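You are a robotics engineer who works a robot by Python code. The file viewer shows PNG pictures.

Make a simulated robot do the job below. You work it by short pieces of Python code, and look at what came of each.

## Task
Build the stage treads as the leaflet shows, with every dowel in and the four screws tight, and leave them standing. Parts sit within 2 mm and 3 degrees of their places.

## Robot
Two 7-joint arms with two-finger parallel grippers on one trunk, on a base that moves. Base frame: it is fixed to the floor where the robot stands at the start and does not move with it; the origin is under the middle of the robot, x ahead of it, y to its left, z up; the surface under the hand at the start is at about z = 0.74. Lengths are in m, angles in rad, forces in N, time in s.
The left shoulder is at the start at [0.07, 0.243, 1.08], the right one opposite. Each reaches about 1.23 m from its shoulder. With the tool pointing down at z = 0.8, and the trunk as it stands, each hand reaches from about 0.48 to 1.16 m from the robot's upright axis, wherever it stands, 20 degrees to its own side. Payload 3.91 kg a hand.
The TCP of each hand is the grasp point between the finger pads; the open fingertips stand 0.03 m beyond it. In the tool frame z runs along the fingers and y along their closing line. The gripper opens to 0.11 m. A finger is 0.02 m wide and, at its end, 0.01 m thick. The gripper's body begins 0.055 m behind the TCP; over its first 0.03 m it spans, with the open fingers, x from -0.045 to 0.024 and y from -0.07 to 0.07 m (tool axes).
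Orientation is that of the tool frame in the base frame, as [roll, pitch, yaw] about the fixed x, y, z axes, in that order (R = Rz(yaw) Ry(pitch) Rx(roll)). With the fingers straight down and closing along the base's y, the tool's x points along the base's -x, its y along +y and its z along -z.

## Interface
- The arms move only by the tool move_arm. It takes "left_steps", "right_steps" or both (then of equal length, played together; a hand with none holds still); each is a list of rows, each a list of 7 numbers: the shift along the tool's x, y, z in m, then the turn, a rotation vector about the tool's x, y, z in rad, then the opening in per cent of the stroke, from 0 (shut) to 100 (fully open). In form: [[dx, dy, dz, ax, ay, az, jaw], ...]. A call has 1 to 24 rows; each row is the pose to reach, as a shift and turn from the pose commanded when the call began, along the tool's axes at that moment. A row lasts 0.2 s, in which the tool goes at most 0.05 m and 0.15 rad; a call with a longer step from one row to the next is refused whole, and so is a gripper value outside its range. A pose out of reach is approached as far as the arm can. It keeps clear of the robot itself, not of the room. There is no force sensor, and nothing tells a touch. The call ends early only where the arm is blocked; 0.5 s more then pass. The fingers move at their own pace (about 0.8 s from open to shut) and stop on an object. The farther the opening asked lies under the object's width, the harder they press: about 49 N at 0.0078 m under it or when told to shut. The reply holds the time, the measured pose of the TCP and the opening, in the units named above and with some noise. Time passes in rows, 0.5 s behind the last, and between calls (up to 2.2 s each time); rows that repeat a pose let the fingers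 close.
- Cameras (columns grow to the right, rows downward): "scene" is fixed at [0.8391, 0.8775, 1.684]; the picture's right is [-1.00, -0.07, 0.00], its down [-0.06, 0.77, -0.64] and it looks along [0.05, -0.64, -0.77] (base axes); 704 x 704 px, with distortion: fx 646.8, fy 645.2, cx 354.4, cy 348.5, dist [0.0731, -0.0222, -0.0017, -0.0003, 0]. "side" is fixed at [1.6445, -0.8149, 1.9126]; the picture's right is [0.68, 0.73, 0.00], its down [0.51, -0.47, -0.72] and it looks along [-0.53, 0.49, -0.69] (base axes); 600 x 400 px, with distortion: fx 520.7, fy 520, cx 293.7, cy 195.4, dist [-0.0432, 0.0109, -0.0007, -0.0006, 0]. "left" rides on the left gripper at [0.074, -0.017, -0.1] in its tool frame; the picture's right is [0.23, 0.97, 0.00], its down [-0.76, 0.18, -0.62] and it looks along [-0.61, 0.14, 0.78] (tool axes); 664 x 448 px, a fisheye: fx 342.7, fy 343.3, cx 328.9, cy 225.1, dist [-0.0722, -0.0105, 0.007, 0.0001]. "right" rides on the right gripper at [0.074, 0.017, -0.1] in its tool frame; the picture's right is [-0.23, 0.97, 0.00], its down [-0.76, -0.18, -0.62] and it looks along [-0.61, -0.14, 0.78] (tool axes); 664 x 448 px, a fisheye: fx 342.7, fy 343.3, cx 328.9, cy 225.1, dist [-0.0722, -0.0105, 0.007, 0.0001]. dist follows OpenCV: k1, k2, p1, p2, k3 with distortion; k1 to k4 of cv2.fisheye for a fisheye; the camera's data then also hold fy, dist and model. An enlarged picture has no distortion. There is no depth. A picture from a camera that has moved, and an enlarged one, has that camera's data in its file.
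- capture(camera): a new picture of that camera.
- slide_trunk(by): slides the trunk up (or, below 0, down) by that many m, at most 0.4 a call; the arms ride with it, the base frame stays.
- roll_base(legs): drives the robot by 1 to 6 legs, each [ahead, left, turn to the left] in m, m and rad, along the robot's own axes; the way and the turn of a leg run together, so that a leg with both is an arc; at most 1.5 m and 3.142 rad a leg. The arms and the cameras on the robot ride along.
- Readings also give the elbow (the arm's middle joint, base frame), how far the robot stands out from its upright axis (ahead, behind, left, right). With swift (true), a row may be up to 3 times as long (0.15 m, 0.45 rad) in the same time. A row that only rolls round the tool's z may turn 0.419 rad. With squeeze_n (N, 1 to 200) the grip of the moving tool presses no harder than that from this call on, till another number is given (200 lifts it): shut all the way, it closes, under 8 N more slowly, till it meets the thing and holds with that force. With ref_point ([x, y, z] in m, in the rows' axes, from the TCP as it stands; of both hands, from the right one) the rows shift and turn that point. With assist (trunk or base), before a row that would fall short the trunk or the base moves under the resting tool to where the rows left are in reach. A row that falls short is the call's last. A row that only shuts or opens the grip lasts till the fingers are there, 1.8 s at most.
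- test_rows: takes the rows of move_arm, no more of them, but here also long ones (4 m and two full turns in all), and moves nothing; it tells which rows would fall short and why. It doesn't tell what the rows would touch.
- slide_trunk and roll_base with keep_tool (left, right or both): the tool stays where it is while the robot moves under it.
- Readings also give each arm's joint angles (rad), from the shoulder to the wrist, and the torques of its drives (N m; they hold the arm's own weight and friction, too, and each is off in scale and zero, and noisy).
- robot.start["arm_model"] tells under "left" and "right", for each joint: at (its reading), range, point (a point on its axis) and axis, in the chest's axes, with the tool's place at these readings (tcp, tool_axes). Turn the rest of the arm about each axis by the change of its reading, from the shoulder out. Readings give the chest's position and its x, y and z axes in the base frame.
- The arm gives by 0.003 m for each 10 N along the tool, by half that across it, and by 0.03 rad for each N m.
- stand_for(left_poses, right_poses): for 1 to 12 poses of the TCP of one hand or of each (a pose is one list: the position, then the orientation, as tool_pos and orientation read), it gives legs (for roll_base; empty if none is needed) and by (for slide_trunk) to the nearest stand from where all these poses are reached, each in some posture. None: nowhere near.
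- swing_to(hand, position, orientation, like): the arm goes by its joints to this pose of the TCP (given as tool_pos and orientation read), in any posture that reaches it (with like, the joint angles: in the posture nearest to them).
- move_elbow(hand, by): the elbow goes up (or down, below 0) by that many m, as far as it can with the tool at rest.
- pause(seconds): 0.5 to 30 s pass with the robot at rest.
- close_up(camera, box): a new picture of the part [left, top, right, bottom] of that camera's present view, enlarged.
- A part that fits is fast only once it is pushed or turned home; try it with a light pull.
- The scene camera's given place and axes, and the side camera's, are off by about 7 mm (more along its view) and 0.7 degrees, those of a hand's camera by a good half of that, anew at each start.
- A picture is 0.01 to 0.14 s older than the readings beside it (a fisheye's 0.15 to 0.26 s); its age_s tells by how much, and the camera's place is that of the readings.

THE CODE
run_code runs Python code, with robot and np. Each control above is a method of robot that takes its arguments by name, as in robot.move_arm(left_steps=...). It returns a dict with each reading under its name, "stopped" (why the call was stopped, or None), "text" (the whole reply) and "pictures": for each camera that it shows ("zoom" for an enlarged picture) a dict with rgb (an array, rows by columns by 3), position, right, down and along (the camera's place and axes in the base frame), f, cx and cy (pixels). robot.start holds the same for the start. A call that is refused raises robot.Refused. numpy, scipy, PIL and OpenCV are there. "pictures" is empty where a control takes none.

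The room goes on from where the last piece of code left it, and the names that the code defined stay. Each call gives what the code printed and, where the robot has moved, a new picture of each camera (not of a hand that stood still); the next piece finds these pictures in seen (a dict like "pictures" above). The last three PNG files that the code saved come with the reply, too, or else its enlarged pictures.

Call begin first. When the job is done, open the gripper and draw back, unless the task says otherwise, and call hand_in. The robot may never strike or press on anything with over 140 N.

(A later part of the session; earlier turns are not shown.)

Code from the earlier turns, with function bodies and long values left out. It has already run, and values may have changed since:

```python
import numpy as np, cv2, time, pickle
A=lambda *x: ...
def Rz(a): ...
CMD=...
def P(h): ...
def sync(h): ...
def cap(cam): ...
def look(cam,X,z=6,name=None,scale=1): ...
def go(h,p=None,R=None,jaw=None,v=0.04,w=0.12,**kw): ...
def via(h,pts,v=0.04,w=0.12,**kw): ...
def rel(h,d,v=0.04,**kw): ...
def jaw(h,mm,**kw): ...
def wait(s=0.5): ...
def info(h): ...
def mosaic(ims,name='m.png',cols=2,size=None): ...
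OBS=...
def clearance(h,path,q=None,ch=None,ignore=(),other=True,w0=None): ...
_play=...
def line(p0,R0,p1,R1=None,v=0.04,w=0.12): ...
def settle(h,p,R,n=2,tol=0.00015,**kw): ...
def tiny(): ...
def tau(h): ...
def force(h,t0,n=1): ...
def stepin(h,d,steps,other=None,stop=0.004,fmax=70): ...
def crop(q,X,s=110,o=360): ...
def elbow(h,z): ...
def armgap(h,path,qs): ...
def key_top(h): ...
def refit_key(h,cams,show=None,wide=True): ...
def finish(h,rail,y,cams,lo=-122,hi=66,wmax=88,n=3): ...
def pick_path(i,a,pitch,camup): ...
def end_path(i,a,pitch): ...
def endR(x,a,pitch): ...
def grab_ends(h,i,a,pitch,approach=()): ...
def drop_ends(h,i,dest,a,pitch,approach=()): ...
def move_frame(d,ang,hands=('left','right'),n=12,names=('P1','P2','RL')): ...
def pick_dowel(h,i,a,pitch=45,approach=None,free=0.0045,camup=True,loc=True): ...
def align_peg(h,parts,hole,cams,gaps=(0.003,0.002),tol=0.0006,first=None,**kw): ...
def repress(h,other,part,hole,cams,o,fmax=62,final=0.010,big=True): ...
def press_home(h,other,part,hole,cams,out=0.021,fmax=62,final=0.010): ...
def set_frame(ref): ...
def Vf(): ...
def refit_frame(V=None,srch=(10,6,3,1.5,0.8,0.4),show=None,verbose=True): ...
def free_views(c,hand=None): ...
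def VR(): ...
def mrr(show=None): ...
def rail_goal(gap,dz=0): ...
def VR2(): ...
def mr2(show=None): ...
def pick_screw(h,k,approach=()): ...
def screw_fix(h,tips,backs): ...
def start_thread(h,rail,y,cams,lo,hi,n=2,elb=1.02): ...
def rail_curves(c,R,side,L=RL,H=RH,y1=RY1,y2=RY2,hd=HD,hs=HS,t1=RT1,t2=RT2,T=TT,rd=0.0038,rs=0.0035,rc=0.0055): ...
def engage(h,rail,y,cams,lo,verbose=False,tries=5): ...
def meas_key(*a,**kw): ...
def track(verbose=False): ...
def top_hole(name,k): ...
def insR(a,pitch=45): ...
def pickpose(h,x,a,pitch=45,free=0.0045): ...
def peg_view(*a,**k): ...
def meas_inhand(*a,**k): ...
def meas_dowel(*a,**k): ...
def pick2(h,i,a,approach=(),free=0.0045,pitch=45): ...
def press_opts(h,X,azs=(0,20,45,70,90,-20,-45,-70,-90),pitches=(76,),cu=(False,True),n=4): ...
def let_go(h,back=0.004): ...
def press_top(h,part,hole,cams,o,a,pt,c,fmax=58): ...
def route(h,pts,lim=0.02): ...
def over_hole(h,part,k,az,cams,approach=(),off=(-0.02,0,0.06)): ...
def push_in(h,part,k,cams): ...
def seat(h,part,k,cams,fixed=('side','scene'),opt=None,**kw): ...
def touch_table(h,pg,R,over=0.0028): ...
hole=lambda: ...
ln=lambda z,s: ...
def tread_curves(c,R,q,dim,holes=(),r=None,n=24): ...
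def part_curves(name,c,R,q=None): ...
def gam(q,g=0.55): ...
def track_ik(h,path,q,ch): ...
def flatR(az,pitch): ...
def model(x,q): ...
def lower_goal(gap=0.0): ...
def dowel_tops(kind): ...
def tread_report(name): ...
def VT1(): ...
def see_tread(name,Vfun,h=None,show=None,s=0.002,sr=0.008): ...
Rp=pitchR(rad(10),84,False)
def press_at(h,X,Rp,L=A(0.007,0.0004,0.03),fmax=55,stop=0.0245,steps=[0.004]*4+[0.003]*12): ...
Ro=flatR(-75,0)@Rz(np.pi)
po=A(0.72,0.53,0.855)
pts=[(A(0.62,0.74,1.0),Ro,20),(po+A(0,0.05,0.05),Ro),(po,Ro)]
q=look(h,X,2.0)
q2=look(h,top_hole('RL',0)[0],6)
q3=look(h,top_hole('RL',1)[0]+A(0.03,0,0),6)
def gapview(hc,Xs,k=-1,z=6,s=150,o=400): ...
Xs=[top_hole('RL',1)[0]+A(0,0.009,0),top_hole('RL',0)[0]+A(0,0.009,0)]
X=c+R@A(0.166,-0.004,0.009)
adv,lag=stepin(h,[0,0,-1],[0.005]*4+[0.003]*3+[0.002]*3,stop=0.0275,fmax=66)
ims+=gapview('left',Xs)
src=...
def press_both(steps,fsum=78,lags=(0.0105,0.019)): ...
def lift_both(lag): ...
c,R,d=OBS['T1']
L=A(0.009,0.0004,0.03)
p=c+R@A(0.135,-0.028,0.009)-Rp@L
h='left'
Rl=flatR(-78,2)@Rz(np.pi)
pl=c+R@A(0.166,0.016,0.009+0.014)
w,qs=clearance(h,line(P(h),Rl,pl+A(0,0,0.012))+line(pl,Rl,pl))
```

View /workdir/runs/start0/lib1.py

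```text
     1	
     2	# world frame W = table aligned (u,v,z).  W = Rz(+TH) * base
     3	TH=rad(16.8); WB=Rz(TH)
     4	if 'ST' not in globals(): ST={}; CMD={}; HE={'left':np.zeros(6),'right':np.zeros(6)}; FX={'scene':np.zeros(6),'side':np.zeros(6)}; LAST={}
     5	def upd(r):
     6	    for k,v in r.items():
     7	        if k not in('pictures',): ST[k]=v
     8	    for c,p in r.get('pictures',{}).items(): LAST[c]=p
     9	    return r
    10	def pose(h,r=None):
    11	    r=r or ST; return WB@A(r[h+'_tool_pos']), WB@rpy2R(r[h+'_orientation'])
    12	def P(h): return pose(h)[0]
    13	def RR(h): return pose(h)[1]
    14	def width(h): return ST[h+'_gripper_width']
    15	def Q(h): return A(ST[h+'_joint angles'])
    16	def base():
    17	    x,y,a=ST['robot x, y, heading']; p=WB@A(x,y,0); return A(p[0],p[1],a+TH)
    18	def sync(h):
    19	    p,R=pose(h); CMD[h]=[p,R,CMD[h][2] if h in CMD else 100.]
    20	def wcam(p,cam):
    21	    """camera dict in W with calibration applied (offset in camera axes)"""
    22	    q=dict(p); R=WB@camR(p); pos=WB@A(p['position']); q['raw']=(pos,R); q['cam']=cam
    23	    return recal(q)
    24	def recal(q,e=None):
    25	    q=dict(q); pos,R=q['raw']
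    26	    if e is None: e=HE[q['cam']] if q['cam'] in HE else FX[q['cam']]
    27	    q['position']=pos+R@e[:3]; R2=R@rv2R(e[3:]); q['right'],q['down'],q['along']=R2.T; return q
    28	def cap(cam):
    29	    p=robot.capture(camera=cam)['pictures'][cam]; q=wcam(p,cam); LAST[cam]=p
    30	    if cam in HE: q['tool']=pose(cam)
    31	    return q
    32	def zoom(cam,box,name=None,scale=1):
    33	    p=robot.close_up(camera=cam,box=[int(round(b)) for b in box])['pictures']['zoom']; q=wcam(p,cam)
    34	    if cam in HE: q['tool']=pose(cam)
    35	    if name: save(p['rgb'],name,scale)
    36	    return q
    37	SIZE={'scene':(704,704),'side':(600,400),'left':(664,448),'right':(664,448)}
    38	CT={}
    39	for _h in('left','right'):
    40	    _p=robot.start['pictures'][_h]; _R=rpy2R(robot.start[_h+'_orientation'])
    41	    CT[_h]=(_R.T@(A(_p['position'])-A(robot.start[_h+'_tool_pos'])),_R.T@camR(_p))
    42	def camnow(cam,tool=None):
    43	    p={k:v for k,v in robot.start['pictures'][cam].items() if k!='rgb'}
    44	    q=wcam(p,cam)
    45	    if cam in HE:
    46	        t,R=tool or pose(cam); q['raw']=(t+R@CT[cam][0],R@CT[cam][1]); q=recal(q)
    47	    return q
    48	def look(cam,X,z=6,name=None,scale=1):
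    49	    uv=proj(camnow(cam),A(X)); W,H=SIZE[cam]; w=W/z; h=(H/z if cam=='side' else w)
    50	    h=min(h,H); x0=np.clip(uv[0]-w/2,0,W-w); y0=np.clip(uv[1]-h/2,0,H-h)
    51	    return zoom(cam,[x0,y0,x0+w,y0+h],name,scale)
    52	def toolR(z,y=None,x=None):
    53	    z=unit(z)
    54	    if y is not None: y=A(y); y=unit(y-z*(y@z)); x=np.cross(y,z)
    55	    else: x=A(x); x=unit(x-z*(x@z)); y=np.cross(z,x)
    56	    return np.stack([x,y,z],1)
    57	def down(yaw=0,tilt=0):
    58	    """fingers down, closing along v (yaw 0), camera on the robot side; tilt>0: fingers point away from the camera side"""
    59	    return Rz(rad(yaw))@Ry(-rad(tilt))@np.diag([-1.,1,-1])
    60	def interp(p0,R0,p1,R1,v=0.04,w=0.12,n=None):
    61	    dv=R2rv(R0.T@R1); n=n or max(1,int(np.ceil(max(np.linalg.norm(p1-p0)/v,np.linalg.norm(dv)/w)-1e-9)))
    62	    return [(p0+(p1-p0)*i/n,R0@rv2R(dv*i/n)) for i in range(1,n+1)]
    63	def rows_of(h,path):
    64	    p0,R0,j0=CMD[h]; out=[]
    65	    for s in path:
    66	        j=s[2] if len(s)>2 and s[2] is not None else j0; j0=j
    67	        out.append([float(x) for x in [*(R0.T@(s[0]-p0)),*R2rv(R0.T@s[1]),j]])
    68	    return out
    69	class Stop(Exception): pass
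    70	def play(paths,ok=False,**kw):
    71	    n=max(len(p) for p in paths.values())
    72	    paths={h:list(p)+[p[-1]]*(n-len(p)) for h,p in paths.items()}
    73	    i=0
    74	    while i<n:
    75	        k=min(24,n-i)
    76	        for h,p in paths.items():
    77	            for m in range(k):
    78	                if np.linalg.norm(R2rv(CMD[h][1].T@p[i+m][1]))>2.9: k=max(m,1); break
    79	        args={h+'_steps':rows_of(h,p[i:i+k]) for h,p in paths.items()}
    80	        r=upd(robot.move_arm(**args,**kw))
    81	        for h,p in paths.items(): CMD[h]=[p[i+k-1][0].copy(),p[i+k-1][1].copy(),args[h+'_steps'][-1][6]]
    82	        if r['stopped']:
    83	            for h in paths: sync(h)
    84	            print('STOPPED',r['stopped'])
    85	            if not ok: raise Stop(r['stopped'])
    86	            return r
    87	        i+=k
    88	    return r
    89	def path_to(h,pts,v=0.04,w=0.12):
    90	    p0,R0,_=CMD[h]; path=[]
    91	    for s in pts:
    92	        p1=p0 if s[0] is None else A(s[0]); R1=R0 if len(s)<2 or s[1] is None else s[1]; j=s[2] if len(s)>2 else None
    93	        path+=[(a,b,j) for a,b in interp(p0,R0,p1,R1,v,w)]; p0,R0=p1,R1
    94	    return path
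    95	def go(h,p=None,R=None,jaw=None,v=0.04,w=0.12,**kw): return play({h:path_to(h,[(p,R,jaw)],v,w)},**kw)
    96	def via(h,pts,v=0.04,w=0.12,**kw): return play({h:path_to(h,pts,v,w)},**kw)
    97	def rel(h,d,v=0.04,**kw): return go(h,CMD[h][0]+A(d),v=v,**kw)
    98	def jaw(h,mm,**kw): return play({h:[(CMD[h][0],CMD[h][1],float(np.clip(mm/1.1,0,100)))]},**kw)
    99	def err(h):
   100	    p,R=pose(h); return (p-CMD[h][0])*1000, R2rv(R@CMD[h][1].T)*1000
   101	def settle(h,p,R,n=2,tol=0.00015):
   102	    for i in range(n):
   103	        pm,Rm=pose(h); dp=A(p)-pm; dR=R@Rm.T
   104	        if np.linalg.norm(dp)<tol and np.linalg.norm(R2rv(dR))<0.002: break
   105	        go(h,CMD[h][0]+dp,dR@CMD[h][1])
   106	def wait(s=0.5): return upd(robot.pause(seconds=s))
   107	def info(h):
   108	    p,R=pose(h); e=err(h)
   109	    print(h,'p',p,'z',R[:,2].round(3),'x',R[:,0].round(3),'w %.1f'%(width(h)*1000),'err',e[0].round(1),e[1].round(0),'q',Q(h).round(2),'elb',(WB@A(ST[h+'_elbow'])).round(2))
   110	def trunk(by,**kw):
   111	    r=upd(robot.slide_trunk(by=by,**kw)); sync('left'); sync('right')
   112	    if r['stopped']: print('STOPPED',r['stopped'])
   113	    return r
   114	def drive(u,v,hd=0,**kw):
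   115	    """straight translation plus turn as separate legs; hd in degrees (W)"""
   116	    b=base(); da=(rad(hd)-b[2]+np.pi)%(2*np.pi)-np.pi; legs=[]; a=b[2]
   117	    if abs(da)>0.01: legs.append([0,0,float(da)]); a+=da
   118	    d=Rz(-a)@A(u-b[0],v-b[1],0)
   119	    if np.linalg.norm(d)>0.005: legs.append([float(d[0]),float(d[1]),0])
   120	    r=upd(robot.roll_base(legs=legs,**kw)); sync('left'); sync('right')
   121	    if r['stopped']: print('STOPPED',r['stopped'])
   122	    print('base',base()); return r
   123	def swing(h,p,R,like=None):
   124	    kw={} if like is None else {'like':[float(x) for x in like]}
   125	    r=upd(robot.swing_to(hand=h,position=[float(x) for x in WB.T@A(p)],orientation=[float(x) for x in R2rpy(WB.T@R)],**kw))
   126	    if r['stopped']: print('STOPPED',r['stopped']); sync(h)
   127	    else: CMD[h]=[A(p),R,CMD[h][2]]
   128	    return r
   129	def test(h,pts):
   130	    r=robot.test_rows(**{h+'_steps':rows_of(h,[(A(s[0]),s[1]) for s in pts])}); return r['text']
   131	# own kinematics
   132	AM=robot.start['arm_model']
   133	def chest(): return WB@A(ST['chest position']), WB@A(ST['chest axes']).T
   134	def fk(h,q,ch=None):
   135	    m=AM[h]; cp,cR=ch or chest(); R=cR.copy(); t=cp.copy(); pts=[]; axs=[]
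   136	    for i in range(7):
   137	        a=unit(m['axis'][i]); pt=A(m['point'][i]); pts.append(R@pt+t); axs.append(R@a)
   138	        Ri=rv2R(a*(q[i]-m['at'][i])); t=R@(pt-Ri@pt)+t; R=R@Ri
   139	    return R@A(m['tcp'])+t, R@A(m['tool_axes']).T, np.array(pts), np.array(axs)
   140	def jac(h,q,ch=None):
   141	    p,R,pts,axs=fk(h,q,ch); return np.vstack([np.cross(axs,p-pts).T,axs.T])
   142	def ik(h,p,R,q0,ch=None,wq=0.01,margin=0.05):
   143	    lo,hi=A(AM[h]['range']).T; q=np.clip(A(q0),lo+margin,hi-margin); q0=A(q0)
   144	    for it in range(80):
   145	        pp,RR_,pts,axs=fk(h,q,ch); e=np.r_[A(p)-pp,0.3*R2rv(R@RR_.T)]
   146	        if np.linalg.norm(e)<1e-4: break
   147	        J=np.vstack([np.cross(axs,pp-pts).T,0.3*axs.T]); free=np.ones(7)
   148	        for _ in range(3):
   149	            Jf=J*free; dq=Jf.T@np.linalg.solve(Jf@Jf.T+1e-4*np.eye(6),e)
   150	            bad=((q+dq>hi-margin)&(q>hi-margin-1e-6))|((q+dq<lo+margin)&(q<lo+margin+1e-6))
   151	            if not bad.any(): break
   152	            free[bad]=0
   153	        s=np.abs(dq).max()
   154	        q=np.clip(q+dq*min(1,0.4/max(s,1e-9)),lo+margin,hi-margin)
   155	    return q,np.linalg.norm(e)
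   156	def mosaic(ims,name='m.png',cols=2,size=None):
   157	    ims=[i['rgb'] if isinstance(i,dict) else np.asarray(i) for i in ims]
   158	    if size: ims=[cv2.resize(i,(size,int(i.shape[0]*size/i.shape[1])),interpolation=cv2.INTER_AREA if size<i.shape[1] else cv2.INTER_CUBIC) for i in ims]
   159	    H=max(i.shape[0] for i in ims); W=max(i.shape[1] for i in ims); rows=(len(ims)+cols-1)//cols
   160	    M=np.zeros((rows*H,cols*W,3),np.uint8)
   161	    for k,i in enumerate(ims): M[k//cols*H:k//cols*H+i.shape[0],k%cols*W:k%cols*W+i.shape[1]]=i
   162	    save(M,name)
   163	def rectify(q,o,ex,ey,w,h,res):
   164	    """image of plane patch: origin o (top-left), ex to right, ey downward"""
   165	    xs,ys=np.meshgrid(np.arange(int(round(w/res)))*res,np.arange(int(round(h/res)))*res)
   166	    X=A(o)+xs.reshape(-1,1)*A(ex)+ys.reshape(-1,1)*A(ey); uv=proj(q,X)
   167	    uv[((X-q['position'])@q['along'])<0.01]=-10
   168	    uv=uv.reshape(xs.shape+(2,)).astype(np.float32)
   169	    return cv2.remap(q['rgb'],uv[...,0],uv[...,1],cv2.INTER_CUBIC)
   170	
   171	KNOWN=('stopped','text','clock','pictures','trunk travel left (down, up)','robot x, y, heading','stands out','chest position','chest axes')
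   172	def odd(r): return {k:v for k,v in r.items() if k not in KNOWN and not k.startswith(('left_','right_')) and 'joints allow' not in k}
   173	def play(paths,ok=False,check=True,**kw):
   174	    n=max(len(p) for p in paths.values())
   175	    paths={h:list(p)+[p[-1]]*(n-len(p)) for h,p in paths.items()}
   176	    i=0
   177	    while i<n:
   178	        k=min(24,n-i)
   179	        for h,p in paths.items():
   180	            for m in range(k):
   181	                if np.linalg.norm(R2rv(CMD[h][1].T@p[i+m][1]))>2.9: k=max(m,1); break
   182	        args={h+'_steps':rows_of(h,p[i:i+k]) for h,p in paths.items()}
   183	        big=max(max(np.abs(A(a)[:,:3]).max()/0.01,np.abs(A(a)[:,3:6]).max()/0.05) for a in args.values())>1
   184	        if check and big:
   185	            t=robot.test_rows(**args)['text']
   186	            if 'fall short' in t: raise Stop('precheck: '+t)
   187	        r=upd(robot.move_arm(**args,**kw))
   188	        for h,p in paths.items(): CMD[h]=[p[i+k-1][0].copy(),p[i+k-1][1].copy(),args[h+'_steps'][-1][6]]
   189	        o=odd(r)
   190	        if o: print('NOTE',o)
   191	        if r['stopped'] or any('reach' in x or 'short' in x for x in o):
   192	            for h in paths: sync(h)
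   193	            print('STOPPED',r['stopped'])
   194	            if not ok: raise Stop(str(r['stopped'])+str(o))
   195	            return r
   196	        i+=k
   197	    return r
   198	
   199	def feat(im):
   200	    f=im.astype(np.float32); g=f.mean(2); r=f[...,0]-f[...,1]
   201	    g=np.log(g+15)*60
   202	    F=np.dstack([g,r,r*0]); return cv2.GaussianBlur(F,(0,0),1.2)-cv2.GaussianBlur(F,(0,0),14)
   203	def patch(q,c,s,res,z): return rectify(q,[c[0]+s/2,c[1]+s/2,z],[0,-1,0],[-1,0,0],s+res,s+res,res)
   204	def ncc(img,tpl):
   205	    M=cv2.matchTemplate(img,tpl,cv2.TM_CCOEFF_NORMED); _,mx,_,(x,y)=cv2.minMaxLoc(M)
   206	    if not(0<x<M.shape[1]-1 and 0<y<M.shape[0]-1): return None
   207	    dx=(M[y,x-1]-M[y,x+1])/(2*(M[y,x-1]-2*mx+M[y,x+1])); dy=(M[y-1,x]-M[y+1,x])/(2*(M[y-1,x]-2*mx+M[y+1,x]))
   208	    return x+dx-(M.shape[1]-1)/2,y+dy-(M.shape[0]-1)/2,mx
   209	def inside(q,X,m=12):
   210	    uv=proj(q,X); H,W=q['rgb'].shape[:2]; return m<uv[0]<W-m and m<uv[1]<H-m and (A(X)-q['position'])@q['along']>0
   211	def find_lm(q,lm,z,search=0.012,thr=0.85,res=0.0003,off=(0,0)):
   212	    c=lm['X'][:2]+A(off)
   213	    if not inside(q,[*c,z],25): return None
   214	    pt=patch(q,c,0.018+2*search,res,z); m=ncc(feat(pt),lm['tpl'])
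   215	    if m is None or m[2]<thr: return None
   216	    return proj(q,[c[0]-m[1]*res,c[1]-m[0]*res,z]),m[2]
   217	
   218	def zoom(cam,box,name=None,scale=1):
   219	    p=robot.close_up(camera=cam,box=[int(round(b)) for b in box])['pictures']['zoom']; q=wcam(p,cam)
   220	    if cam in HE: q['tool']=pose(cam); q['q']=Q(cam)
   221	    if name: save(p['rgb'],name,scale)
   222	    return q
   223	
```

View /workdir/runs/start0/lib2.py

```text
     1	
     2	from scipy.ndimage import map_coordinates, gaussian_filter1d
     3	# a model = list of curves; curve = dict(P (n,3), T (n,3), N list of face normals (visible if any faces the camera) or None, name)
     4	def seg(a,b,N=None,step=0.006,name='e',trim=0.002,n=None):
     5	    L=np.linalg.norm(b-a); n=n or 24; t=np.linspace(trim/L,1-trim/L,n)[:,None]
     6	    return dict(P=a+(b-a)*t,T=np.tile((b-a)/L,(n,1)),N=N,name=name)
     7	def perp(nv):
     8	    nv=unit(nv); e=np.cross(nv,[0.31,0.53,0.79]); e=unit(e); return e,np.cross(nv,e)
     9	def circ(c,nv,r,name='h',n=20,N='face'):
    10	    e1,e2=perp(nv); a=np.linspace(0,2*np.pi,n,endpoint=False)[:,None]
    11	    return dict(P=c+r*(np.cos(a)*e1+np.sin(a)*e2),T=-np.sin(a)*e1+np.cos(a)*e2,N=[unit(nv)] if isinstance(N,str) else N,name=name)
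    12	def boxm(c,R,dim,n=24,name='e'):
    13	    out=[]; hd=A(dim)/2
    14	    for k in range(3):
    15	        i,j=(k+1)%3,(k+2)%3
    16	        for si in(-1,1):
    17	            for sj in(-1,1):
    18	                m=c+R[:,i]*si*hd[i]+R[:,j]*sj*hd[j]
    19	                out.append(seg(m-R[:,k]*hd[k],m+R[:,k]*hd[k],[R[:,i]*si,R[:,j]*sj],name=name,n=n if dim[k]>0.03 else 5))
    20	    return out
    21	def cylm(a,b,r,cam,name='c',n=14,trim=0.0005):
    22	    ax=unit(b-a); d=cam-a; d=d-ax*(d@ax); D=np.linalg.norm(d); d/=D; s=np.cross(ax,d); out=[]
    23	    for sg in(-1,1):
    24	        o=r*(d*r/D+sg*s*np.sqrt(1-(r/D)**2)); out.append(seg(a+o,b+o,None,name=name,n=n,trim=trim))
    25	    return out
    26	def flat(curves,q,th=0.08):
    27	    P=np.vstack([c['P'] for c in curves]); T=np.vstack([c['T'] for c in curves]); vis=[]; nm=[]
    28	    for c in curves:
    29	        d=q['position']-c['P']; d/=np.linalg.norm(d,axis=1)[:,None]
    30	        v=np.ones(len(d),bool) if c['N'] is None else np.max([d@n for n in c['N']],0)>th
    31	        if 'mask' in c: v=v&c['mask']
    32	        vis.append(v); nm+=[c['name']]*len(d)
    33	    return P,T,np.concatenate(vis),np.array(nm)
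    34	def limg(q):
    35	    if '_l' not in q: q['_l']=cv2.GaussianBlur(np.sqrt(q['rgb'].astype(np.float32)+10)*16,(0,0),0.7)
    36	    return q['_l']
    37	def edges(q,P,T,vis,srch,ming=2.5):
    38	    uv=proj(q,P); t=proj(q,P+T*1e-4)-uv; t/=np.linalg.norm(t,axis=1)[:,None]+1e-12; nr=np.stack([-t[:,1],t[:,0]],1)
    39	    H,W=q['rgb'].shape[:2]; m=3
    40	    ok=vis&(uv[:,0]>m)&(uv[:,0]<W-m)&(uv[:,1]>m)&(uv[:,1]<H-m)&(((P-q['position'])@q['along'])>0.01)
    41	    s=np.arange(-srch-1,srch+1.01,0.5); I=limg(q); prof=0
    42	    for dt in(-1.5,0,1.5):
    43	        g=(uv[:,None,:]+nr[:,None,:]*s[None,:,None]+t[:,None,:]*dt).astype(np.float32); g=np.nan_to_num(np.clip(g,-1e4,1e4))
    44	        prof=prof+cv2.remap(I,g[...,0],g[...,1],cv2.INTER_LINEAR,borderMode=cv2.BORDER_REPLICATE)/3
    45	    G=np.linalg.norm(prof[:,2:]-prof[:,:-2],axis=2)/np.sqrt(3); s2=s[1:-1]
    46	    Gw=G*np.exp(-0.5*(s2/(0.8*srch))**2); pk=np.zeros_like(G,bool); pk[:,1:-1]=(G[:,1:-1]>=G[:,2:])&(G[:,1:-1]>=G[:,:-2])
    47	    k=np.clip(np.argmax(Gw*pk,1),1,len(s2)-2); i=np.arange(len(k)); a,b,c=G[i,k-1],G[i,k],G[i,k+1]
    48	    off=s2[k]+0.5*np.clip((a-c)/(2*(a-2*b+c)-1e-9),-1,1); ok&=(b>ming)&pk[i,k]
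    49	    return uv+nr*off[:,None],nr,ok,b
    50	def fit(model,x0,views,sig=None,srch=(12,6,3,2),show=None,verbose=True,ming=2.5,mask=None):
    51	    """model(x,q)->curves; sig prior sigma per parameter"""
    52	    x=A(x0).copy(); x0=x.copy(); sig=np.full(len(x),0.02) if sig is None else A(sig)
    53	    for sr in srch:
    54	        data=[]
    55	        for q in views:
    56	            P,T,vis,nm=flat(model(x,q),q)
    57	            if mask: vis=vis&mask(P,q)
    58	            pt,nr,ok,g=edges(q,P,T,vis,sr,ming); data.append((pt,nr,ok,vis))
    59	        def f(y):
    60	            xx=x0+y*sig; r=[]
    61	            for q,(pt,nr,ok,vis) in zip(views,data):
    62	                if ok.any():
    63	                    P=np.vstack([c['P'] for c in model(xx,q)])[ok]; r.append(((proj(q,P)-pt[ok])*nr[ok]).sum(1))
    64	            return np.concatenate(r) if r else np.zeros(0)
    65	        y=(x-x0)/sig; r=f(y); J=np.stack([(f(y+np.eye(len(y))[k]*1e-3)-r)/1e-3 for k in range(len(y))],1); y1=y.copy()
    66	        for it in range(25):
    67	            rr=r+J@(y1-y); sc=max(0.5,sr*0.6**it); w=1/(1+(rr/sc)**2)**(1 if it<8 else 2)
    68	            H=J.T@(J*w[:,None])+np.eye(len(y)); y1=y1-np.linalg.solve(H,J.T@(w*rr)+y1)
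    69	        x=x0+y1*sig
    70	    rr=r+J@(y1-y); sd=np.sqrt(np.diag(np.linalg.inv(H)))*sig; k=0; inl=[]; ims=[]
    71	    for q,(pt,nr,ok,vis) in zip(views,data):
    72	        n=ok.sum(); good=np.abs(rr[k:k+n])<1.0; k+=n; inl.append((int(good.sum()),int(n)))
    73	        if show:
    74	            im=q['rgb'].copy(); P,T,vis2,nm=flat(model(x,q),q); uv=proj(q,P); gd=np.zeros(len(P),bool); gd[np.where(ok)[0][good]]=True
    75	            for a,v,g in zip(uv,vis,gd):
    76	                if v and abs(a).max()<3000: cv2.circle(im,(int(round(a[0]*8)),int(round(a[1]*8))),10,(0,255,0) if g else (255,0,0),-1,cv2.LINE_AA,3)
    77	            ims.append(im)
    78	    if show: mosaic(ims,show,cols=min(len(ims),3 if len(ims)!=4 else 2),size=500 if len(ims)>2 else None)
    79	    if verbose: print('fit inliers',inl,'sd',(sd*1000).round(2))
    80	    fit.sd=sd; fit.inl=inl
    81	    return x
    82	def maptri(a,b):
    83	    S=camnow('scene'); D=camnow('side'); w=lambda p:A(1.27-p[1]/1000,1.08-p[0]/1000,ZT)
    84	    return tri([(S,proj(S,w(a))),(D,proj(D,w(b)))])[0]
    85	
    86	PW,PH,TT=0.3228,0.2813,0.018; RL,RH=0.3495,0.132; HD,HS,HT=0.035,0.0979,0.110; RY1,RY2,RT1,RT2=0.1657,0.004,-0.1397,-0.045
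    87	def panel_curves(c,R,W=PW,H=PH,hd=HD,hs=HS,ht=HT,T=TT,rd=0.004,rs=0.0025,holes=True):
    88	    cv=boxm(c,R,(W,T,H))
    89	    if holes:
    90	        for s in(-1,1):
    91	            cv+=[circ(c+R@A(s*W/2,0,hd-H/2),R[:,0]*s,rd),circ(c+R@A(s*W/2,0,hs-H/2),R[:,0]*s,rs),circ(c+R@A(s*ht,0,H/2),R[:,2],rd)]
    92	    return cv
    93	def rail_curves(c,R,side,L=RL,H=RH,y1=RY1,y2=RY2,hd=HD,hs=HS,t1=RT1,t2=RT2,T=TT,rd=0.0038,rs=0.0035,rc=0.0051):
    94	    cv=boxm(c,R,(T,L,H)); s=-1 if side=='L' else 1
    95	    for y in(y1,y2):
    96	        cv+=[circ(c+R@A(-s*T/2,y,hd-H/2),-s*R[:,0],rd),circ(c+R@A(-s*T/2,y,hs-H/2),-s*R[:,0],rs),circ(c+R@A(s*T/2,y,hs-H/2),s*R[:,0],rc)]
    97	    for y in(t1,t2): cv.append(circ(c+R@A(0,y,H/2),R[:,2],rd))
    98	    return cv
    99	def grid(im,res,x0,y0,step=0.01,lab=2):
   100	    im=im.copy(); H,W=im.shape[:2]; ov=im.copy()
   101	    for k in range(int(np.ceil(x0/step)),int((x0+W*res)/step)+1):
   102	        x=int(round((k*step-x0)/res)); cv2.line(ov,(x,0),(x,H),(255,255,0) if k else (255,0,0),1)
   103	        if k%lab==0: cv2.putText(im,'%d'%round(k*step*1000),(x+2,12),0,0.4,(255,0,255),1); cv2.putText(ov,'%d'%round(k*step*1000),(x+2,12),0,0.4,(255,0,255),1)
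   104	    for k in range(int(np.ceil(y0/step)),int((y0+H*res)/step)+1):
   105	        y=int(round((k*step-y0)/res)); cv2.line(ov,(0,y),(W,y),(255,255,0) if k else (255,0,0),1)
   106	        if k%lab==0: cv2.putText(im,'%d'%round(k*step*1000),(2,y-2),0,0.4,(255,0,255),1); cv2.putText(ov,'%d'%round(k*step*1000),(2,y-2),0,0.4,(255,0,255),1)
   107	    return cv2.addWeighted(im,0.72,ov,0.28,0)
   108	def planeview(q,o,ex,ey,xr,yr,res,step=0.01,lab=2):
   109	    im=rectify(q,A(o)+A(ex)*xr[0]+A(ey)*yr[0],ex,ey,xr[1]-xr[0],yr[1]-yr[0],res)
   110	    return grid(im,res,xr[0],yr[0],step,lab) if step else im
   111	
   112	def topview(q,c,s,res,z,step=0.005): 
   113	    return planeview(q,[c[0],c[1],z],[0,-1,0],[-1,0,0],(-s/2,s/2),(-s/2,s/2),res,step)
   114	def seg_small(q,c,kind,s=0.08,res=0.0002):
   115	    z=ZT+0.004; im=patch(q,c,s,res,z).astype(np.float32); valid=im.max(2)>0; bg=np.median(im[valid],0)
   116	    if kind=='dowel': m=((im[...,0]-im[...,2])>0.28*im[...,0])&(im[...,0]>1.08*im[...,1])&(im[...,1]>0.6*im[...,0])&(im[...,0]>70)
   117	    else:
   118	        g=im.mean(2); hp=np.abs(g-cv2.GaussianBlur(g,(0,0),4)); m=((cv2.GaussianBlur(hp,(0,0),3)>9)|(g<0.45*bg.mean()))&valid
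   119	    m=cv2.morphologyEx(m.astype(np.uint8),cv2.MORPH_CLOSE,np.ones((7,7))); m=cv2.morphologyEx(m,cv2.MORPH_OPEN,np.ones((9,9)))
   120	    n,lab,st,cen=cv2.connectedComponentsWithStats(m); N=im.shape[0]
   121	    ks=[k for k in range(1,n) if st[k,4]>1500]
   122	    k=min(ks,key=lambda k:np.linalg.norm(cen[k]-N/2)); ys,xs=np.where(lab==k)
   123	    X=np.stack([c[0]+s/2-ys*res,c[1]+s/2-xs*res],1); mu=X.mean(0); w,V=np.linalg.eigh(np.cov(X.T)); d=V[:,1]; t=(X-mu)@d
   124	    return mu+d*(t.max()+t.min())/2,np.arctan2(d[1],d[0]),t.max()-t.min()
   125	DL,DR,DC=0.030,0.004,0.0012
   126	def dowel_curves(c,ax,q,L=None,r=None,ch=None,name='d'):
   127	    L=L or DL; r=r or DR; ch=ch or DC; ax=unit(ax); cam=q['position']; cv=cylm(c-ax*(L/2-ch),c+ax*(L/2-ch),r,cam,name=name)
   128	    for s in(-1,1):
   129	        e=circ(c+s*ax*L/2,ax*s,r-ch,name=name,n=16,N=None); radial=(e['P']-(c+s*ax*L/2))/(r-ch); d=cam-e['P']; d/=np.linalg.norm(d,axis=1)[:,None]
   130	        f=d@(ax*s); g=((radial+ax*s)*d).sum(1)/1.414; e['mask']=(f*g<0); cv.append(e)
   131	        e=circ(c+s*ax*(L/2-ch),ax*s,r,name=name,n=16,N=None); f=(radial*d).sum(1); e['mask']=(f*g<0); cv.append(e)
   132	    return cv
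   133	def hdir(a): return A(np.cos(a),np.sin(a),0)
   134	def loc_dowel(c,views=None,show=None,verbose=False):
   135	    V=views or [look('scene',[*c[:2],ZT],6),look('side',[*c[:2],ZT],6)]; best=[]; V2=[]
   136	    for q in V:
   137	        try:
   138	            s=seg_small(q,c,'dowel')
   139	            if 0.022<s[2]<0.040 and np.linalg.norm(s[0]-A(c[:2]))<0.025: best.append(s); V2.append(q)
   140	        except Exception as e: pass
   141	    if not best: raise Stop('dowel not seen')
   142	    mu=np.mean([b[0] for b in best],0); a=np.angle(np.mean([np.exp(2j*b[1]) for b in best]))/2
   143	    x=fit(lambda x,q:dowel_curves(A(x[0],x[1],ZT+DR),hdir(x[2]),q),[*mu,a],V2,sig=[.002,.002,.1],srch=(4,3,2),show=show,verbose=verbose)
   144	    return x
   145	
   146	I3=np.eye(3)
   147	if 'OBS' not in globals(): OBS={}
   148	def sdbox(X,b):
   149	    c,R,dim=b; d=np.abs((X-c)@R)-A(dim)/2; return np.linalg.norm(np.maximum(d,0),axis=-1)+np.minimum(d.max(-1),0)
   150	def _bp(x0,x1,y0,y1,z0,z1,s=0.012):
   151	    g=[np.linspace(a,b,max(2,int(np.ceil((b-a)/s))+1)) for a,b in((x0,x1),(y0,y1),(z0,z1))]; X=np.stack(np.meshgrid(*g),-1).reshape(-1,3)
   152	    return X[((X==[x0,y0,z0])|(X==[x1,y1,z1])).any(1)]
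   153	def handpts(h):
   154	    s=1 if h=='right' else -1; ys=sorted((s*0.0,s*0.036))
   155	    P=[_bp(-0.024,0.024,-0.057,0.057,-0.106,-0.054),_bp(-0.046,-0.024,-0.025,0.025,-0.097,-0.058),_bp(0.064,0.098,ys[0],ys[1],-0.135,-0.099),_bp(0.03,0.07,ys[0],ys[1]*0.6,-0.143,-0.12)]
   156	    a=np.linspace(0,2*np.pi,16,endpoint=False)
   157	    for z,r in((-0.11,.036),(-0.135,.036),(-0.16,.038),(-0.175,.044),(-0.19,.047),(-0.21,.042),(-0.228,.025)): P.append(np.stack([r*np.cos(a),r*np.sin(a),z+0*a],1))
   158	    return np.vstack(P)
   159	HP={h:handpts(h) for h in('left','right')}
   160	def fingerboxes(p,R,w):
   161	    return [(p+R@A(0,s*(w/2+0.0053),0.015),R,(0.0205,0.0106,0.030)) for s in(-1,1)]+[(p+R@A(0,s*(w/2+0.007),-0.027),R,(0.0215,0.014,0.056)) for s in(-1,1)]
   162	def handboxes(h,p=None,R=None,w=None):
   163	    if p is None: p,R=pose(h)
   164	    w=width(h) if w is None else w; s=1 if h=='right' else -1
   165	    return fingerboxes(p,R,w)+[(p+R@A(0,0,-0.08),R,(0.048,0.114,0.052)),(p+R@A(-0.035,0,-0.078),R,(0.022,0.05,0.04)),(p+R@A(0,0,-0.17),R,(0.08,0.08,0.13))]
   166	def fingerpts(w): return np.vstack([_bp(-0.01,0.01,*sorted((s*w/2,s*(w/2+0.0105))),0,0.03,0.01) for s in(-1,1)]+[_bp(-0.01,0.01,*sorted((s*w/2,s*(w/2+0.014))),-0.054,0,0.012) for s in(-1,1)])
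   167	def armpts(pts):
   168	    X=[pts[2]+(pts[3]-pts[2])*t for t in np.linspace(0,1,8)]+[pts[3]+(pts[5]-pts[3])*t for t in np.linspace(0,1,14)[1:]]
   169	    return np.array(X),np.r_[np.full(7,0.065),0.068,np.linspace(0.06,0.046,13)]
   170	def clearance(h,path,q=None,ch=None,ignore=(),other=True,w0=None):
   171	    q=Q(h) if q is None else q; off=(P(h)-fk(h,Q(h))[0]); worst={}; w=width(h) if w0 is None else w0; qs=[]
   172	    obs={k:[b] for k,b in OBS.items() if k not in ignore}
   173	    if other:
   174	        o='left' if h=='right' else 'right'; obs['otherhand']=handboxes(o)
   175	    for i,s in enumerate(path):
   176	        q,e=ik(h,s[0]-off,s[1],q,ch); qs.append(q); pts=fk(h,q,ch)[2]+off; X,r=armpts(pts); Hh=s[0]+HP[h]@s[1].T
   177	        if len(s)>2 and s[2] is not None: w=s[2]*0.0011
   178	        Fg=s[0]+fingerpts(w)@s[1].T
   179	        for k,bs in obs.items():
   180	            for b in bs:
   181	                for part,d in(('arm',(sdbox(X,b)-r).min()),('hand',sdbox(Hh,b).min()),('finger',sdbox(Fg,b).min())):
   182	                    if d<worst.get((part,k),(9,))[0]: worst[(part,k)]=(round(float(d),4),i)
   183	        if e>0.002: worst[('ik','fail')]=(-1,i)
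   184	    return worst,qs
   185	if '_play' not in globals() or play.__name__=='play': _play=play
   186	def playc(paths,ignore=(),touch=(),tight=0.004,safe=True,**kw):
   187	    if safe:
   188	        for h,p in paths.items():
   189	            w,qs=clearance(h,p,ignore=ignore,other=len(paths)==1)
   190	            bad={k:v for k,v in w.items() if (k[0]=='arm' and v[0]<0.008) or (k[0]=='hand' and v[0]<tight) or (k[0]=='finger' and v[0]<0.001 and k[1] not in touch and touch!='all')}
   191	            if bad: raise Stop('clearance %s %s of %d'%(h,bad,len(p)))
   192	    return _play(paths,**kw)
   193	play=playc
   194	def pitchR(a,pitch,camup=True):
   195	    d=hdir(a); z=d*np.cos(rad(pitch))-A(0,0,1)*np.sin(rad(pitch)); x=d*np.sin(rad(pitch))+A(0,0,1)*np.cos(rad(pitch))
   196	    return toolR(z,x=x if camup else -x)
   197	def corner(camup=True): return A(-0.0096 if camup else 0.0096,0,0.0296)
   198	
   199	def occl(P,cam,boxes,shrink=0.0004):
   200	    out=np.zeros(len(P),bool)
[796 lines total]
```

View /workdir/runs/start0/lib2.py

```text
   200	    out=np.zeros(len(P),bool)
   201	    for c,R,dim in boxes:
   202	        o=(cam-c)@R; d=(P-c)@R-o; hd=A(dim)/2-shrink; d=np.where(np.abs(d)<1e-12,1e-12,d)
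   203	        t1=(-hd-o)/d; t2=(hd-o)/d; tn=np.minimum(t1,t2).max(1); tf=np.maximum(t1,t2).min(1)
   204	        out|=(tn<tf)&(tn<0.999)&(tf>0)
   205	    return out
   206	def armboxes(h):
   207	    pts=fk(h,Q(h))[2]+(P(h)-fk(h,Q(h))[0]); out=[]
   208	    for a,b,r in((pts[2],pts[3],0.065),(pts[3],pts[5],0.055)):
   209	        e1,e2=perp(b-a); out.append(((a+b)/2,np.stack([e1,e2,unit(b-a)],1),(2*r,2*r,np.linalg.norm(b-a)+r)))
   210	    return out
   211	def occmask(skip=(),extra=()):
   212	    bx=[b for k,b in OBS.items() if k not in skip and k not in('table','leaflet','blue','green')]+list(extra)
   213	    hb={h:[(c,R,A(d)+0.002) for c,R,d in handboxes(h)] for h in('left','right')}; ab={h:armboxes(h) for h in hb}
   214	    def m(P,q):
   215	        b=list(bx)
   216	        for h in hb: b+=hb[h][:5] if q['cam']==h else hb[h]+ab[h]
   217	        return ~occl(P,q['position'],b)
   218	    return m
   219	def part_curves(name,c,R):
   220	    if name[0]=='P': return panel_curves(c,R)
   221	    if name[0]=='R': return rail_curves(c,R,name[1])
   222	    return boxm(c,R,OBS[name][2])
   223	def fitpart(name,views,c=None,R=None,srch=(10,5,3,2),planar=False,show=None,sig=0.005,sr=0.03,verbose=True,ming=2.5):
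   224	    c=OBS[name][0] if c is None else A(c); R=OBS[name][1] if R is None else R
   225	    s=[sig,sig,1e-5,1e-5,1e-5,sr] if planar else [sig]*3+[sr]*3
   226	    x=fit(lambda x,q:part_curves(name,c+x[:3],rv2R(x[3:])@R),np.zeros(6),views,sig=s,srch=srch,show=show,mask=occmask([name]),verbose=verbose,ming=ming)
   227	    OBS[name]=(c+x[:3],rv2R(x[3:])@R,OBS[name][2])
   228	    if verbose: print(name,OBS[name][0],'moved',(x*1000).round(1))
   229	    return OBS[name]
   230	def shift(name,d): OBS[name]=(OBS[name][0]+A(d),)+OBS[name][1:]
   231	
   232	def chest_at(u,v,hd=0,z=None):
   233	    z=chest()[0][2] if z is None else z; R=Rz(rad(hd)); return A(u,v,z)+R@A(0.012,0,0),R@Ry(0.009)
   234	def selfclear(h,pts,ch):
   235	    X,r=armpts(pts); c,R=ch; d=(X[4:]-c)@R
   236	    return float((np.hypot(d[:,0],d[:,1]*0.8)-0.16-r[4:]).min())
   237	def postures(h,path,ch=None,n=30,ignore=(),top=3,seed=0,verbose=True,other=False):
   238	    ch=ch or chest(); rng=np.random.default_rng(seed); lo,hi=A(AM[h]['range']).T; out=[]
   239	    for t in range(n):
   240	        q0=Q(h) if t==0 else np.r_[rng.uniform([-0.3,0.0,-2.3,0.8],[2.0,1.9,-0.2,2.3]),rng.uniform(lo[4:],hi[4:])*0.8]
   241	        q,e=ik(h,path[0][0],path[0][1],q0,ch,margin=0.15)
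   242	        if e>1e-3 or any(np.abs(q-o[1]).max()<0.25 for o in out): continue
   243	        w,qs=clearance(h,path,q,ch,ignore=ignore,other=other); qs=np.array(qs)
   244	        if ('ik','fail') in w: continue
   245	        mg=np.minimum(qs-lo,hi-qs).min(0); jump=np.abs(np.diff(qs,axis=0)).max() if len(qs)>1 else 0
   246	        cl=min([v[0] for k,v in w.items() if k[0]=='arm']+[1]); sc=min(selfclear(h,fk(h,qq,ch)[2],ch) for qq in qs[::3])
   247	        score=min(mg.min(),0.5)+min(np.abs(qs[:,5]).min(),0.6)*0.5+min(cl,0.06)*8+min(sc,0.05)*8-jump*0.5
   248	        out.append((score,q,qs[-1],mg.min(),int(mg.argmin())+1,np.abs(qs[:,5]).min(),cl,sc,jump))
   249	    out.sort(key=lambda o:-o[0])
   250	    if verbose:
   251	        for o in out[:top]: print(' %.2f'%o[0],o[1].round(2),'->',o[2].round(2),'marg %.2f j%d j6 %.2f clr %.3f self %.2f jump %.2f'%o[3:])
   252	        if not out: print(' none')
   253	    return out
   254	def arc(p,R,c,axis,ang,n,d=(0,0,0)):
   255	    return [(c+rv2R(unit(axis)*ang*i/n)@(p-c)+A(d)*i/n,rv2R(unit(axis)*ang*i/n)@R,None) for i in range(1,n+1)]
   256	def line(p0,R0,p1,R1=None,v=0.04,w=0.12): return [(a,b,None) for a,b in interp(A(p0),R0,A(p1),R0 if R1 is None else R1,v,w)]
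   257	
   258	HELD={}
   259	def attach(h,name,tool=None):
   260	    p,R=tool or pose(h); c,Rp,d=OBS[name]; HELD[h]=(name,R.T@(c-p),R.T@Rp)
   261	def follow(h):
   262	    name,t,Rr=HELD[h]; p,R=pose(h); OBS[name]=(p+R@t,R@Rr,OBS[name][2]); return OBS[name]
   263	def tool_for(h,c,Rp):
   264	    name,t,Rr=HELD[h]; R=Rp@Rr.T; return A(c)-R@t,R
   265	def corners(b):
   266	    c,R,d=b; return np.array([c+R@(A(i,j,k)*A(d)/2) for i in(-1,1) for j in(-1,1) for k in(-1,1)])
   267	
   268	def settle(h,p,R,n=2,tol=0.00015,**kw):
   269	    for i in range(n):
   270	        pm,Rm=pose(h); dp=A(p)-pm; dR=R@Rm.T
   271	        if np.linalg.norm(dp)<tol and np.linalg.norm(R2rv(dR))<0.002: break
   272	        go(h,CMD[h][0]+dp,dR@CMD[h][1],safe=False)
   273	def descend(h,d,step=0.001,over=0.0012,maxd=0.02,verbose=True,**kw):
   274	    d=unit(d); p0=P(h); c0=CMD[h][0].copy(); n=0; out=[]
   275	    while n*step<maxd-1e-9:
   276	        n+=1; go(h,c0+d*step*n,safe=False,**kw); adv=(P(h)-p0)@d; lag=step*n-adv; out.append(round(float(adv*1000),1))
   277	        if lag>over: break
   278	    if verbose: print('advance',out,'lag %.1f'%(lag*1000))
   279	    return adv,lag
   280	
   281	def pick_small(h,c,a,pitch=45,camup=True,op=20,sq=200,hover=0.05,press=0.0012,approach=None):
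   282	    """c: table point for the low finger corner; a: direction of the free end"""
   283	    R=pitchR(a,pitch,camup); pg=A(c[0],c[1],ZT)-R@corner(camup)
   284	    via(h,(approach or [])+[(pg+A(0,0,hover),R,op/1.1),(pg+A(0,0,0.012),R)]); sync(h); settle(h,pg+A(0,0,0.012),R,2,tol=0.0005)
   285	    rel(h,[0,0,-0.008],v=0.008,safe=False); descend(h,[0,0,-1],0.001,0.0018,0.009); rel(h,[0,0,0.0018-press],safe=False)
   286	    jaw(h,0,squeeze_n=sq,safe=False); t=pose(h); w=width(h)
   287	    rel(h,[0,0,0.03],v=0.015,safe=False); print('grip %.1f %.1f'%(w*1000,width(h)*1000)); return t
   288	
   289	DC=0.0015; DR=0.00395
   290	def axR(ax): e1,e2=perp(ax); return np.stack([e1,e2,unit(ax)],1)
   291	def jfit(objs,views,srch=(10,5,3,2),show=None,skip=(),verbose=True,camsig=(0.0008,0.0015),ming=2.5,extra=()):
   292	    """objs: list of dict(f=curves(c,R,q), c,R,sig[6]); hand cameras get a free offset"""
   293	    hc=sorted(set(q['cam'] for q in views if q['cam'] in HE)); n=6*len(objs)
   294	    cpos={h:[q for q in views if q['cam']==h][0]['position'] for h in hc}
   295	    def model(x,q):
   296	        out=[]
   297	        for k,o in enumerate(objs):
   298	            c=o['c']+x[6*k:6*k+3]; R=rv2R(x[6*k+3:6*k+6])@o['R']
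   299	            if q['cam'] in hc:
   300	                e=x[n+6*hc.index(q['cam']):][:6]; Re=rv2R(e[3:]); c=cpos[q['cam']]+Re.T@(c-cpos[q['cam']]-e[:3]); R=Re.T@R
   301	            out+=o['f'](c,R,q)
   302	        return out
   303	    sig=np.concatenate([A(o['sig']) for o in objs]+[A([camsig[0]]*3+[camsig[1]]*3) for h in hc])
   304	    x=fit(model,np.zeros(len(sig)),views,sig=sig,srch=srch,show=show,mask=occmask(skip,extra),verbose=False,ming=ming)
   305	    if verbose: print('inl',fit.inl,'| d',[(x[k:k+6]*1000).round(1).tolist() for k in range(0,len(x),6)],'| sd',[(fit.sd[k:k+6]*1000).round(2).tolist() for k in range(0,n,6)])
   306	    jfit.cam={h:x[n+6*k:n+6*k+6] for k,h in enumerate(hc)}
   307	    return [(o['c']+x[6*k:6*k+3],rv2R(x[6*k+3:6*k+6])@o['R']) for k,o in enumerate(objs)]
   308	def o_dowel(c,ax,s=0.0015,sr=0.03): return dict(f=lambda c,R,q:dowel_curves(c,R[:,2],q),c=A(c),R=axR(ax),sig=[s]*3+[sr]*3)
   309	def o_part(name,s=0.001,sr=0.004,planar=False,n=24):
   310	    sig=[s,s,1e-5,1e-5,1e-5,sr] if planar else [s]*3+[sr]*3
   311	    return dict(f=lambda c,R,q:part_curves(name,c,R),c=OBS[name][0],R=OBS[name][1],sig=sig)
   312	def rotto(a,b):
   313	    a=unit(a); b=unit(b); c=np.cross(a,b); s=np.linalg.norm(c)
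   314	    return I3 if s<1e-9 else rv2R(c/s*np.arctan2(s,a@b))
   315	def nudge(h,X,Xt,dR=None,**kw):
   316	    """move the commanded pose so that the carried point X goes to Xt, turning by dR about it"""
   317	    dR=I3 if dR is None else dR; p=P(h); pn=A(Xt)+dR@(p-A(X)); kw.setdefault('safe',False)
   318	    return go(h,CMD[h][0]+(pn-p),dR@CMD[h][1],**kw)
   319	def panel_hole(name,side,hgt):
   320	    c,R,_=OBS[name]; s=side*np.sign(R[:,0]@A(0,1,0)); return c+R@A(s*PW/2,0,hgt-PH/2),-s*R[:,0]
   321	
   322	def jpath(h,q0,q1,p1,R1,n=None,p0=None,R0=None):
   323	    if p0 is None: p0,R0=CMD[h][:2]
   324	    a=fk(h,q0); b=fk(h,q1); o0=p0-a[0]; o1=A(p1)-b[0]; r0=R2rv(R0@a[1].T); r1=R2rv(R1@b[1].T)
   325	    def at(t):
   326	        f=fk(h,q0+(q1-q0)*t); return (f[0]+o0*(1-t)+o1*t, rv2R(r0*(1-t)+r1*t)@f[1], None)
   327	    n=n or max(2,int(np.abs(q1-q0).max()/0.25))
   328	    while True:
   329	        S=[at(i/n) for i in range(n+1)]
   330	        if all(np.linalg.norm(s[0]-t[0])<0.045 and np.linalg.norm(R2rv(s[1].T@t[1]))<0.14 for s,t in zip(S,S[1:])): return S[1:]
   331	        n+=1
   332	def jclear(h,q0,q1,path,ignore=()):
   333	    worst={}; n=len(path); o='left' if h=='right' else 'right'; obs={k:[b] for k,b in OBS.items() if k not in ignore}; obs['otherhand']=handboxes(o); obs['otherarm']=armboxes(o)
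   334	    for i,s in enumerate(path):
   335	        f=fk(h,q0+(q1-q0)*(i+1)/n); X,r=armpts(f[2]+s[0]-f[0]); Hh=s[0]+np.vstack([HP[h],fingerpts(width(h))])@s[1].T
   336	        for k,bs in obs.items():
   337	            for b in bs:
   338	                for part,d in(('arm',(sdbox(X,b)-r).min()),('hand',sdbox(Hh,b).min())):
   339	                    if d<worst.get((part,k),(9,))[0]: worst[(part,k)]=(round(float(d),3),i)
   340	    return worst
   341	def jgo(h,p,R,like,mode='swing',minc=0.02,ignore=(),dry=False):
   342	    off=P(h)-fk(h,Q(h))[0]; q1,e=ik(h,A(p)-off,R,A(like),margin=0.04)
   343	    if e>0.002: raise Stop('no ik')
   344	    path=jpath(h,Q(h),q1,p,R); w=jclear(h,Q(h),q1,path,ignore); bad={k:v for k,v in w.items() if v[0]<minc}
   345	    if dry: print(q1.round(2),len(path),{k:v for k,v in w.items() if v[0]<0.08}); return
   346	    if bad: raise Stop('jclear %s of %d'%(bad,len(path)))
   347	    if mode=='swing': swing(h,p,R,q1)
   348	    else: _play({h:path})
   349	    if np.abs(Q(h)-q1).max()>0.5: print('posture differs',Q(h).round(2),q1.round(2))
   350	
   351	def fit(model,x0,views,sig=None,srch=(12,6,3,2),show=None,verbose=True,ming=2.5,mask=None,mm=False):
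   352	    x=A(x0).copy(); x0=x.copy(); sig=np.full(len(x),0.02) if sig is None else A(sig)
   353	    for sr in srch:
   354	        data=[]; sg=[]; sr_=[]
   355	        for q in views:
   356	            P,T,vis,nm=flat(model(x,q),q)
   357	            if mask: vis=vis&mask(P,q)
   358	            uv=proj(q,P); H_,W_=q['rgb'].shape[:2]; dep=(P-q['position'])@q['along']; inv=vis&(uv[:,0]>0)&(uv[:,0]<W_)&(uv[:,1]>0)&(uv[:,1]<H_)&(dep>0.01)
   359	            ppm=q['f']/np.median(dep[inv])/1000 if inv.any() else 1
   360	            s=max(2.,round(sr*ppm)) if mm else sr
   361	            pt,nr,ok,g=edges(q,P,T,vis,s,ming if ppm<6 else ming*0.7); data.append((pt,nr,ok,vis)); sg.append(np.full(ok.sum(),np.hypot(0.5,0.07*ppm))); sr_.append(np.full(ok.sum(),s))
   362	        sg=np.concatenate(sg); sr_=np.concatenate(sr_)
   363	        def f(y):
   364	            xx=x0+y*sig; r=[]
   365	            for q,(pt,nr,ok,vis) in zip(views,data):
   366	                if ok.any():
   367	                    P=np.vstack([c['P'] for c in model(xx,q)])[ok]; r.append(((proj(q,P)-pt[ok])*nr[ok]).sum(1))
   368	            return np.concatenate(r) if r else np.zeros(0)
   369	        y=(x-x0)/sig; r=f(y); J=np.stack([(f(y+np.eye(len(y))[k]*1e-3)-r)/1e-3 if sig[k]>2e-5 else r*0 for k in range(len(y))],1); y1=y.copy()
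   370	        for it in range(25):
   371	            rr=r+J@(y1-y); sc=np.maximum(sg*1.2,sr_*0.6**it); w=1/(1+(rr/sc)**2)**(1 if it<8 else 2)/(2*sg)**2
   372	            H=J.T@(J*w[:,None])+np.eye(len(y)); y1=y1-np.linalg.solve(H,J.T@(w*rr)+y1)
   373	        x=x0+y1*sig
   374	    rr=(r+J@(y1-y))/sg; C=np.linalg.inv(H)*np.outer(sig,sig); sd=np.sqrt(np.diag(C)); k=0; inl=[]; ims=[]
   375	    for q,(pt,nr,ok,vis) in zip(views,data):
   376	        n=ok.sum(); good=np.abs(rr[k:k+n])<2.0; k+=n; inl.append((int(good.sum()),int(n)))
   377	        if show:
   378	            im=q['rgb'].copy(); P,T,vis2,nm=flat(model(x,q),q); uv=proj(q,P); gd=np.zeros(len(P),bool); gd[np.where(ok)[0][good]]=True
   379	            for a,v,g,dp in zip(uv,vis,gd,(P-q['position'])@q['along']):
   380	                if v and dp>0.01 and abs(a).max()<3000: cv2.circle(im,(int(round(a[0]*8)),int(round(a[1]*8))),10,(0,255,0) if g else (255,0,0),-1,cv2.LINE_AA,3)
[796 lines total]
```

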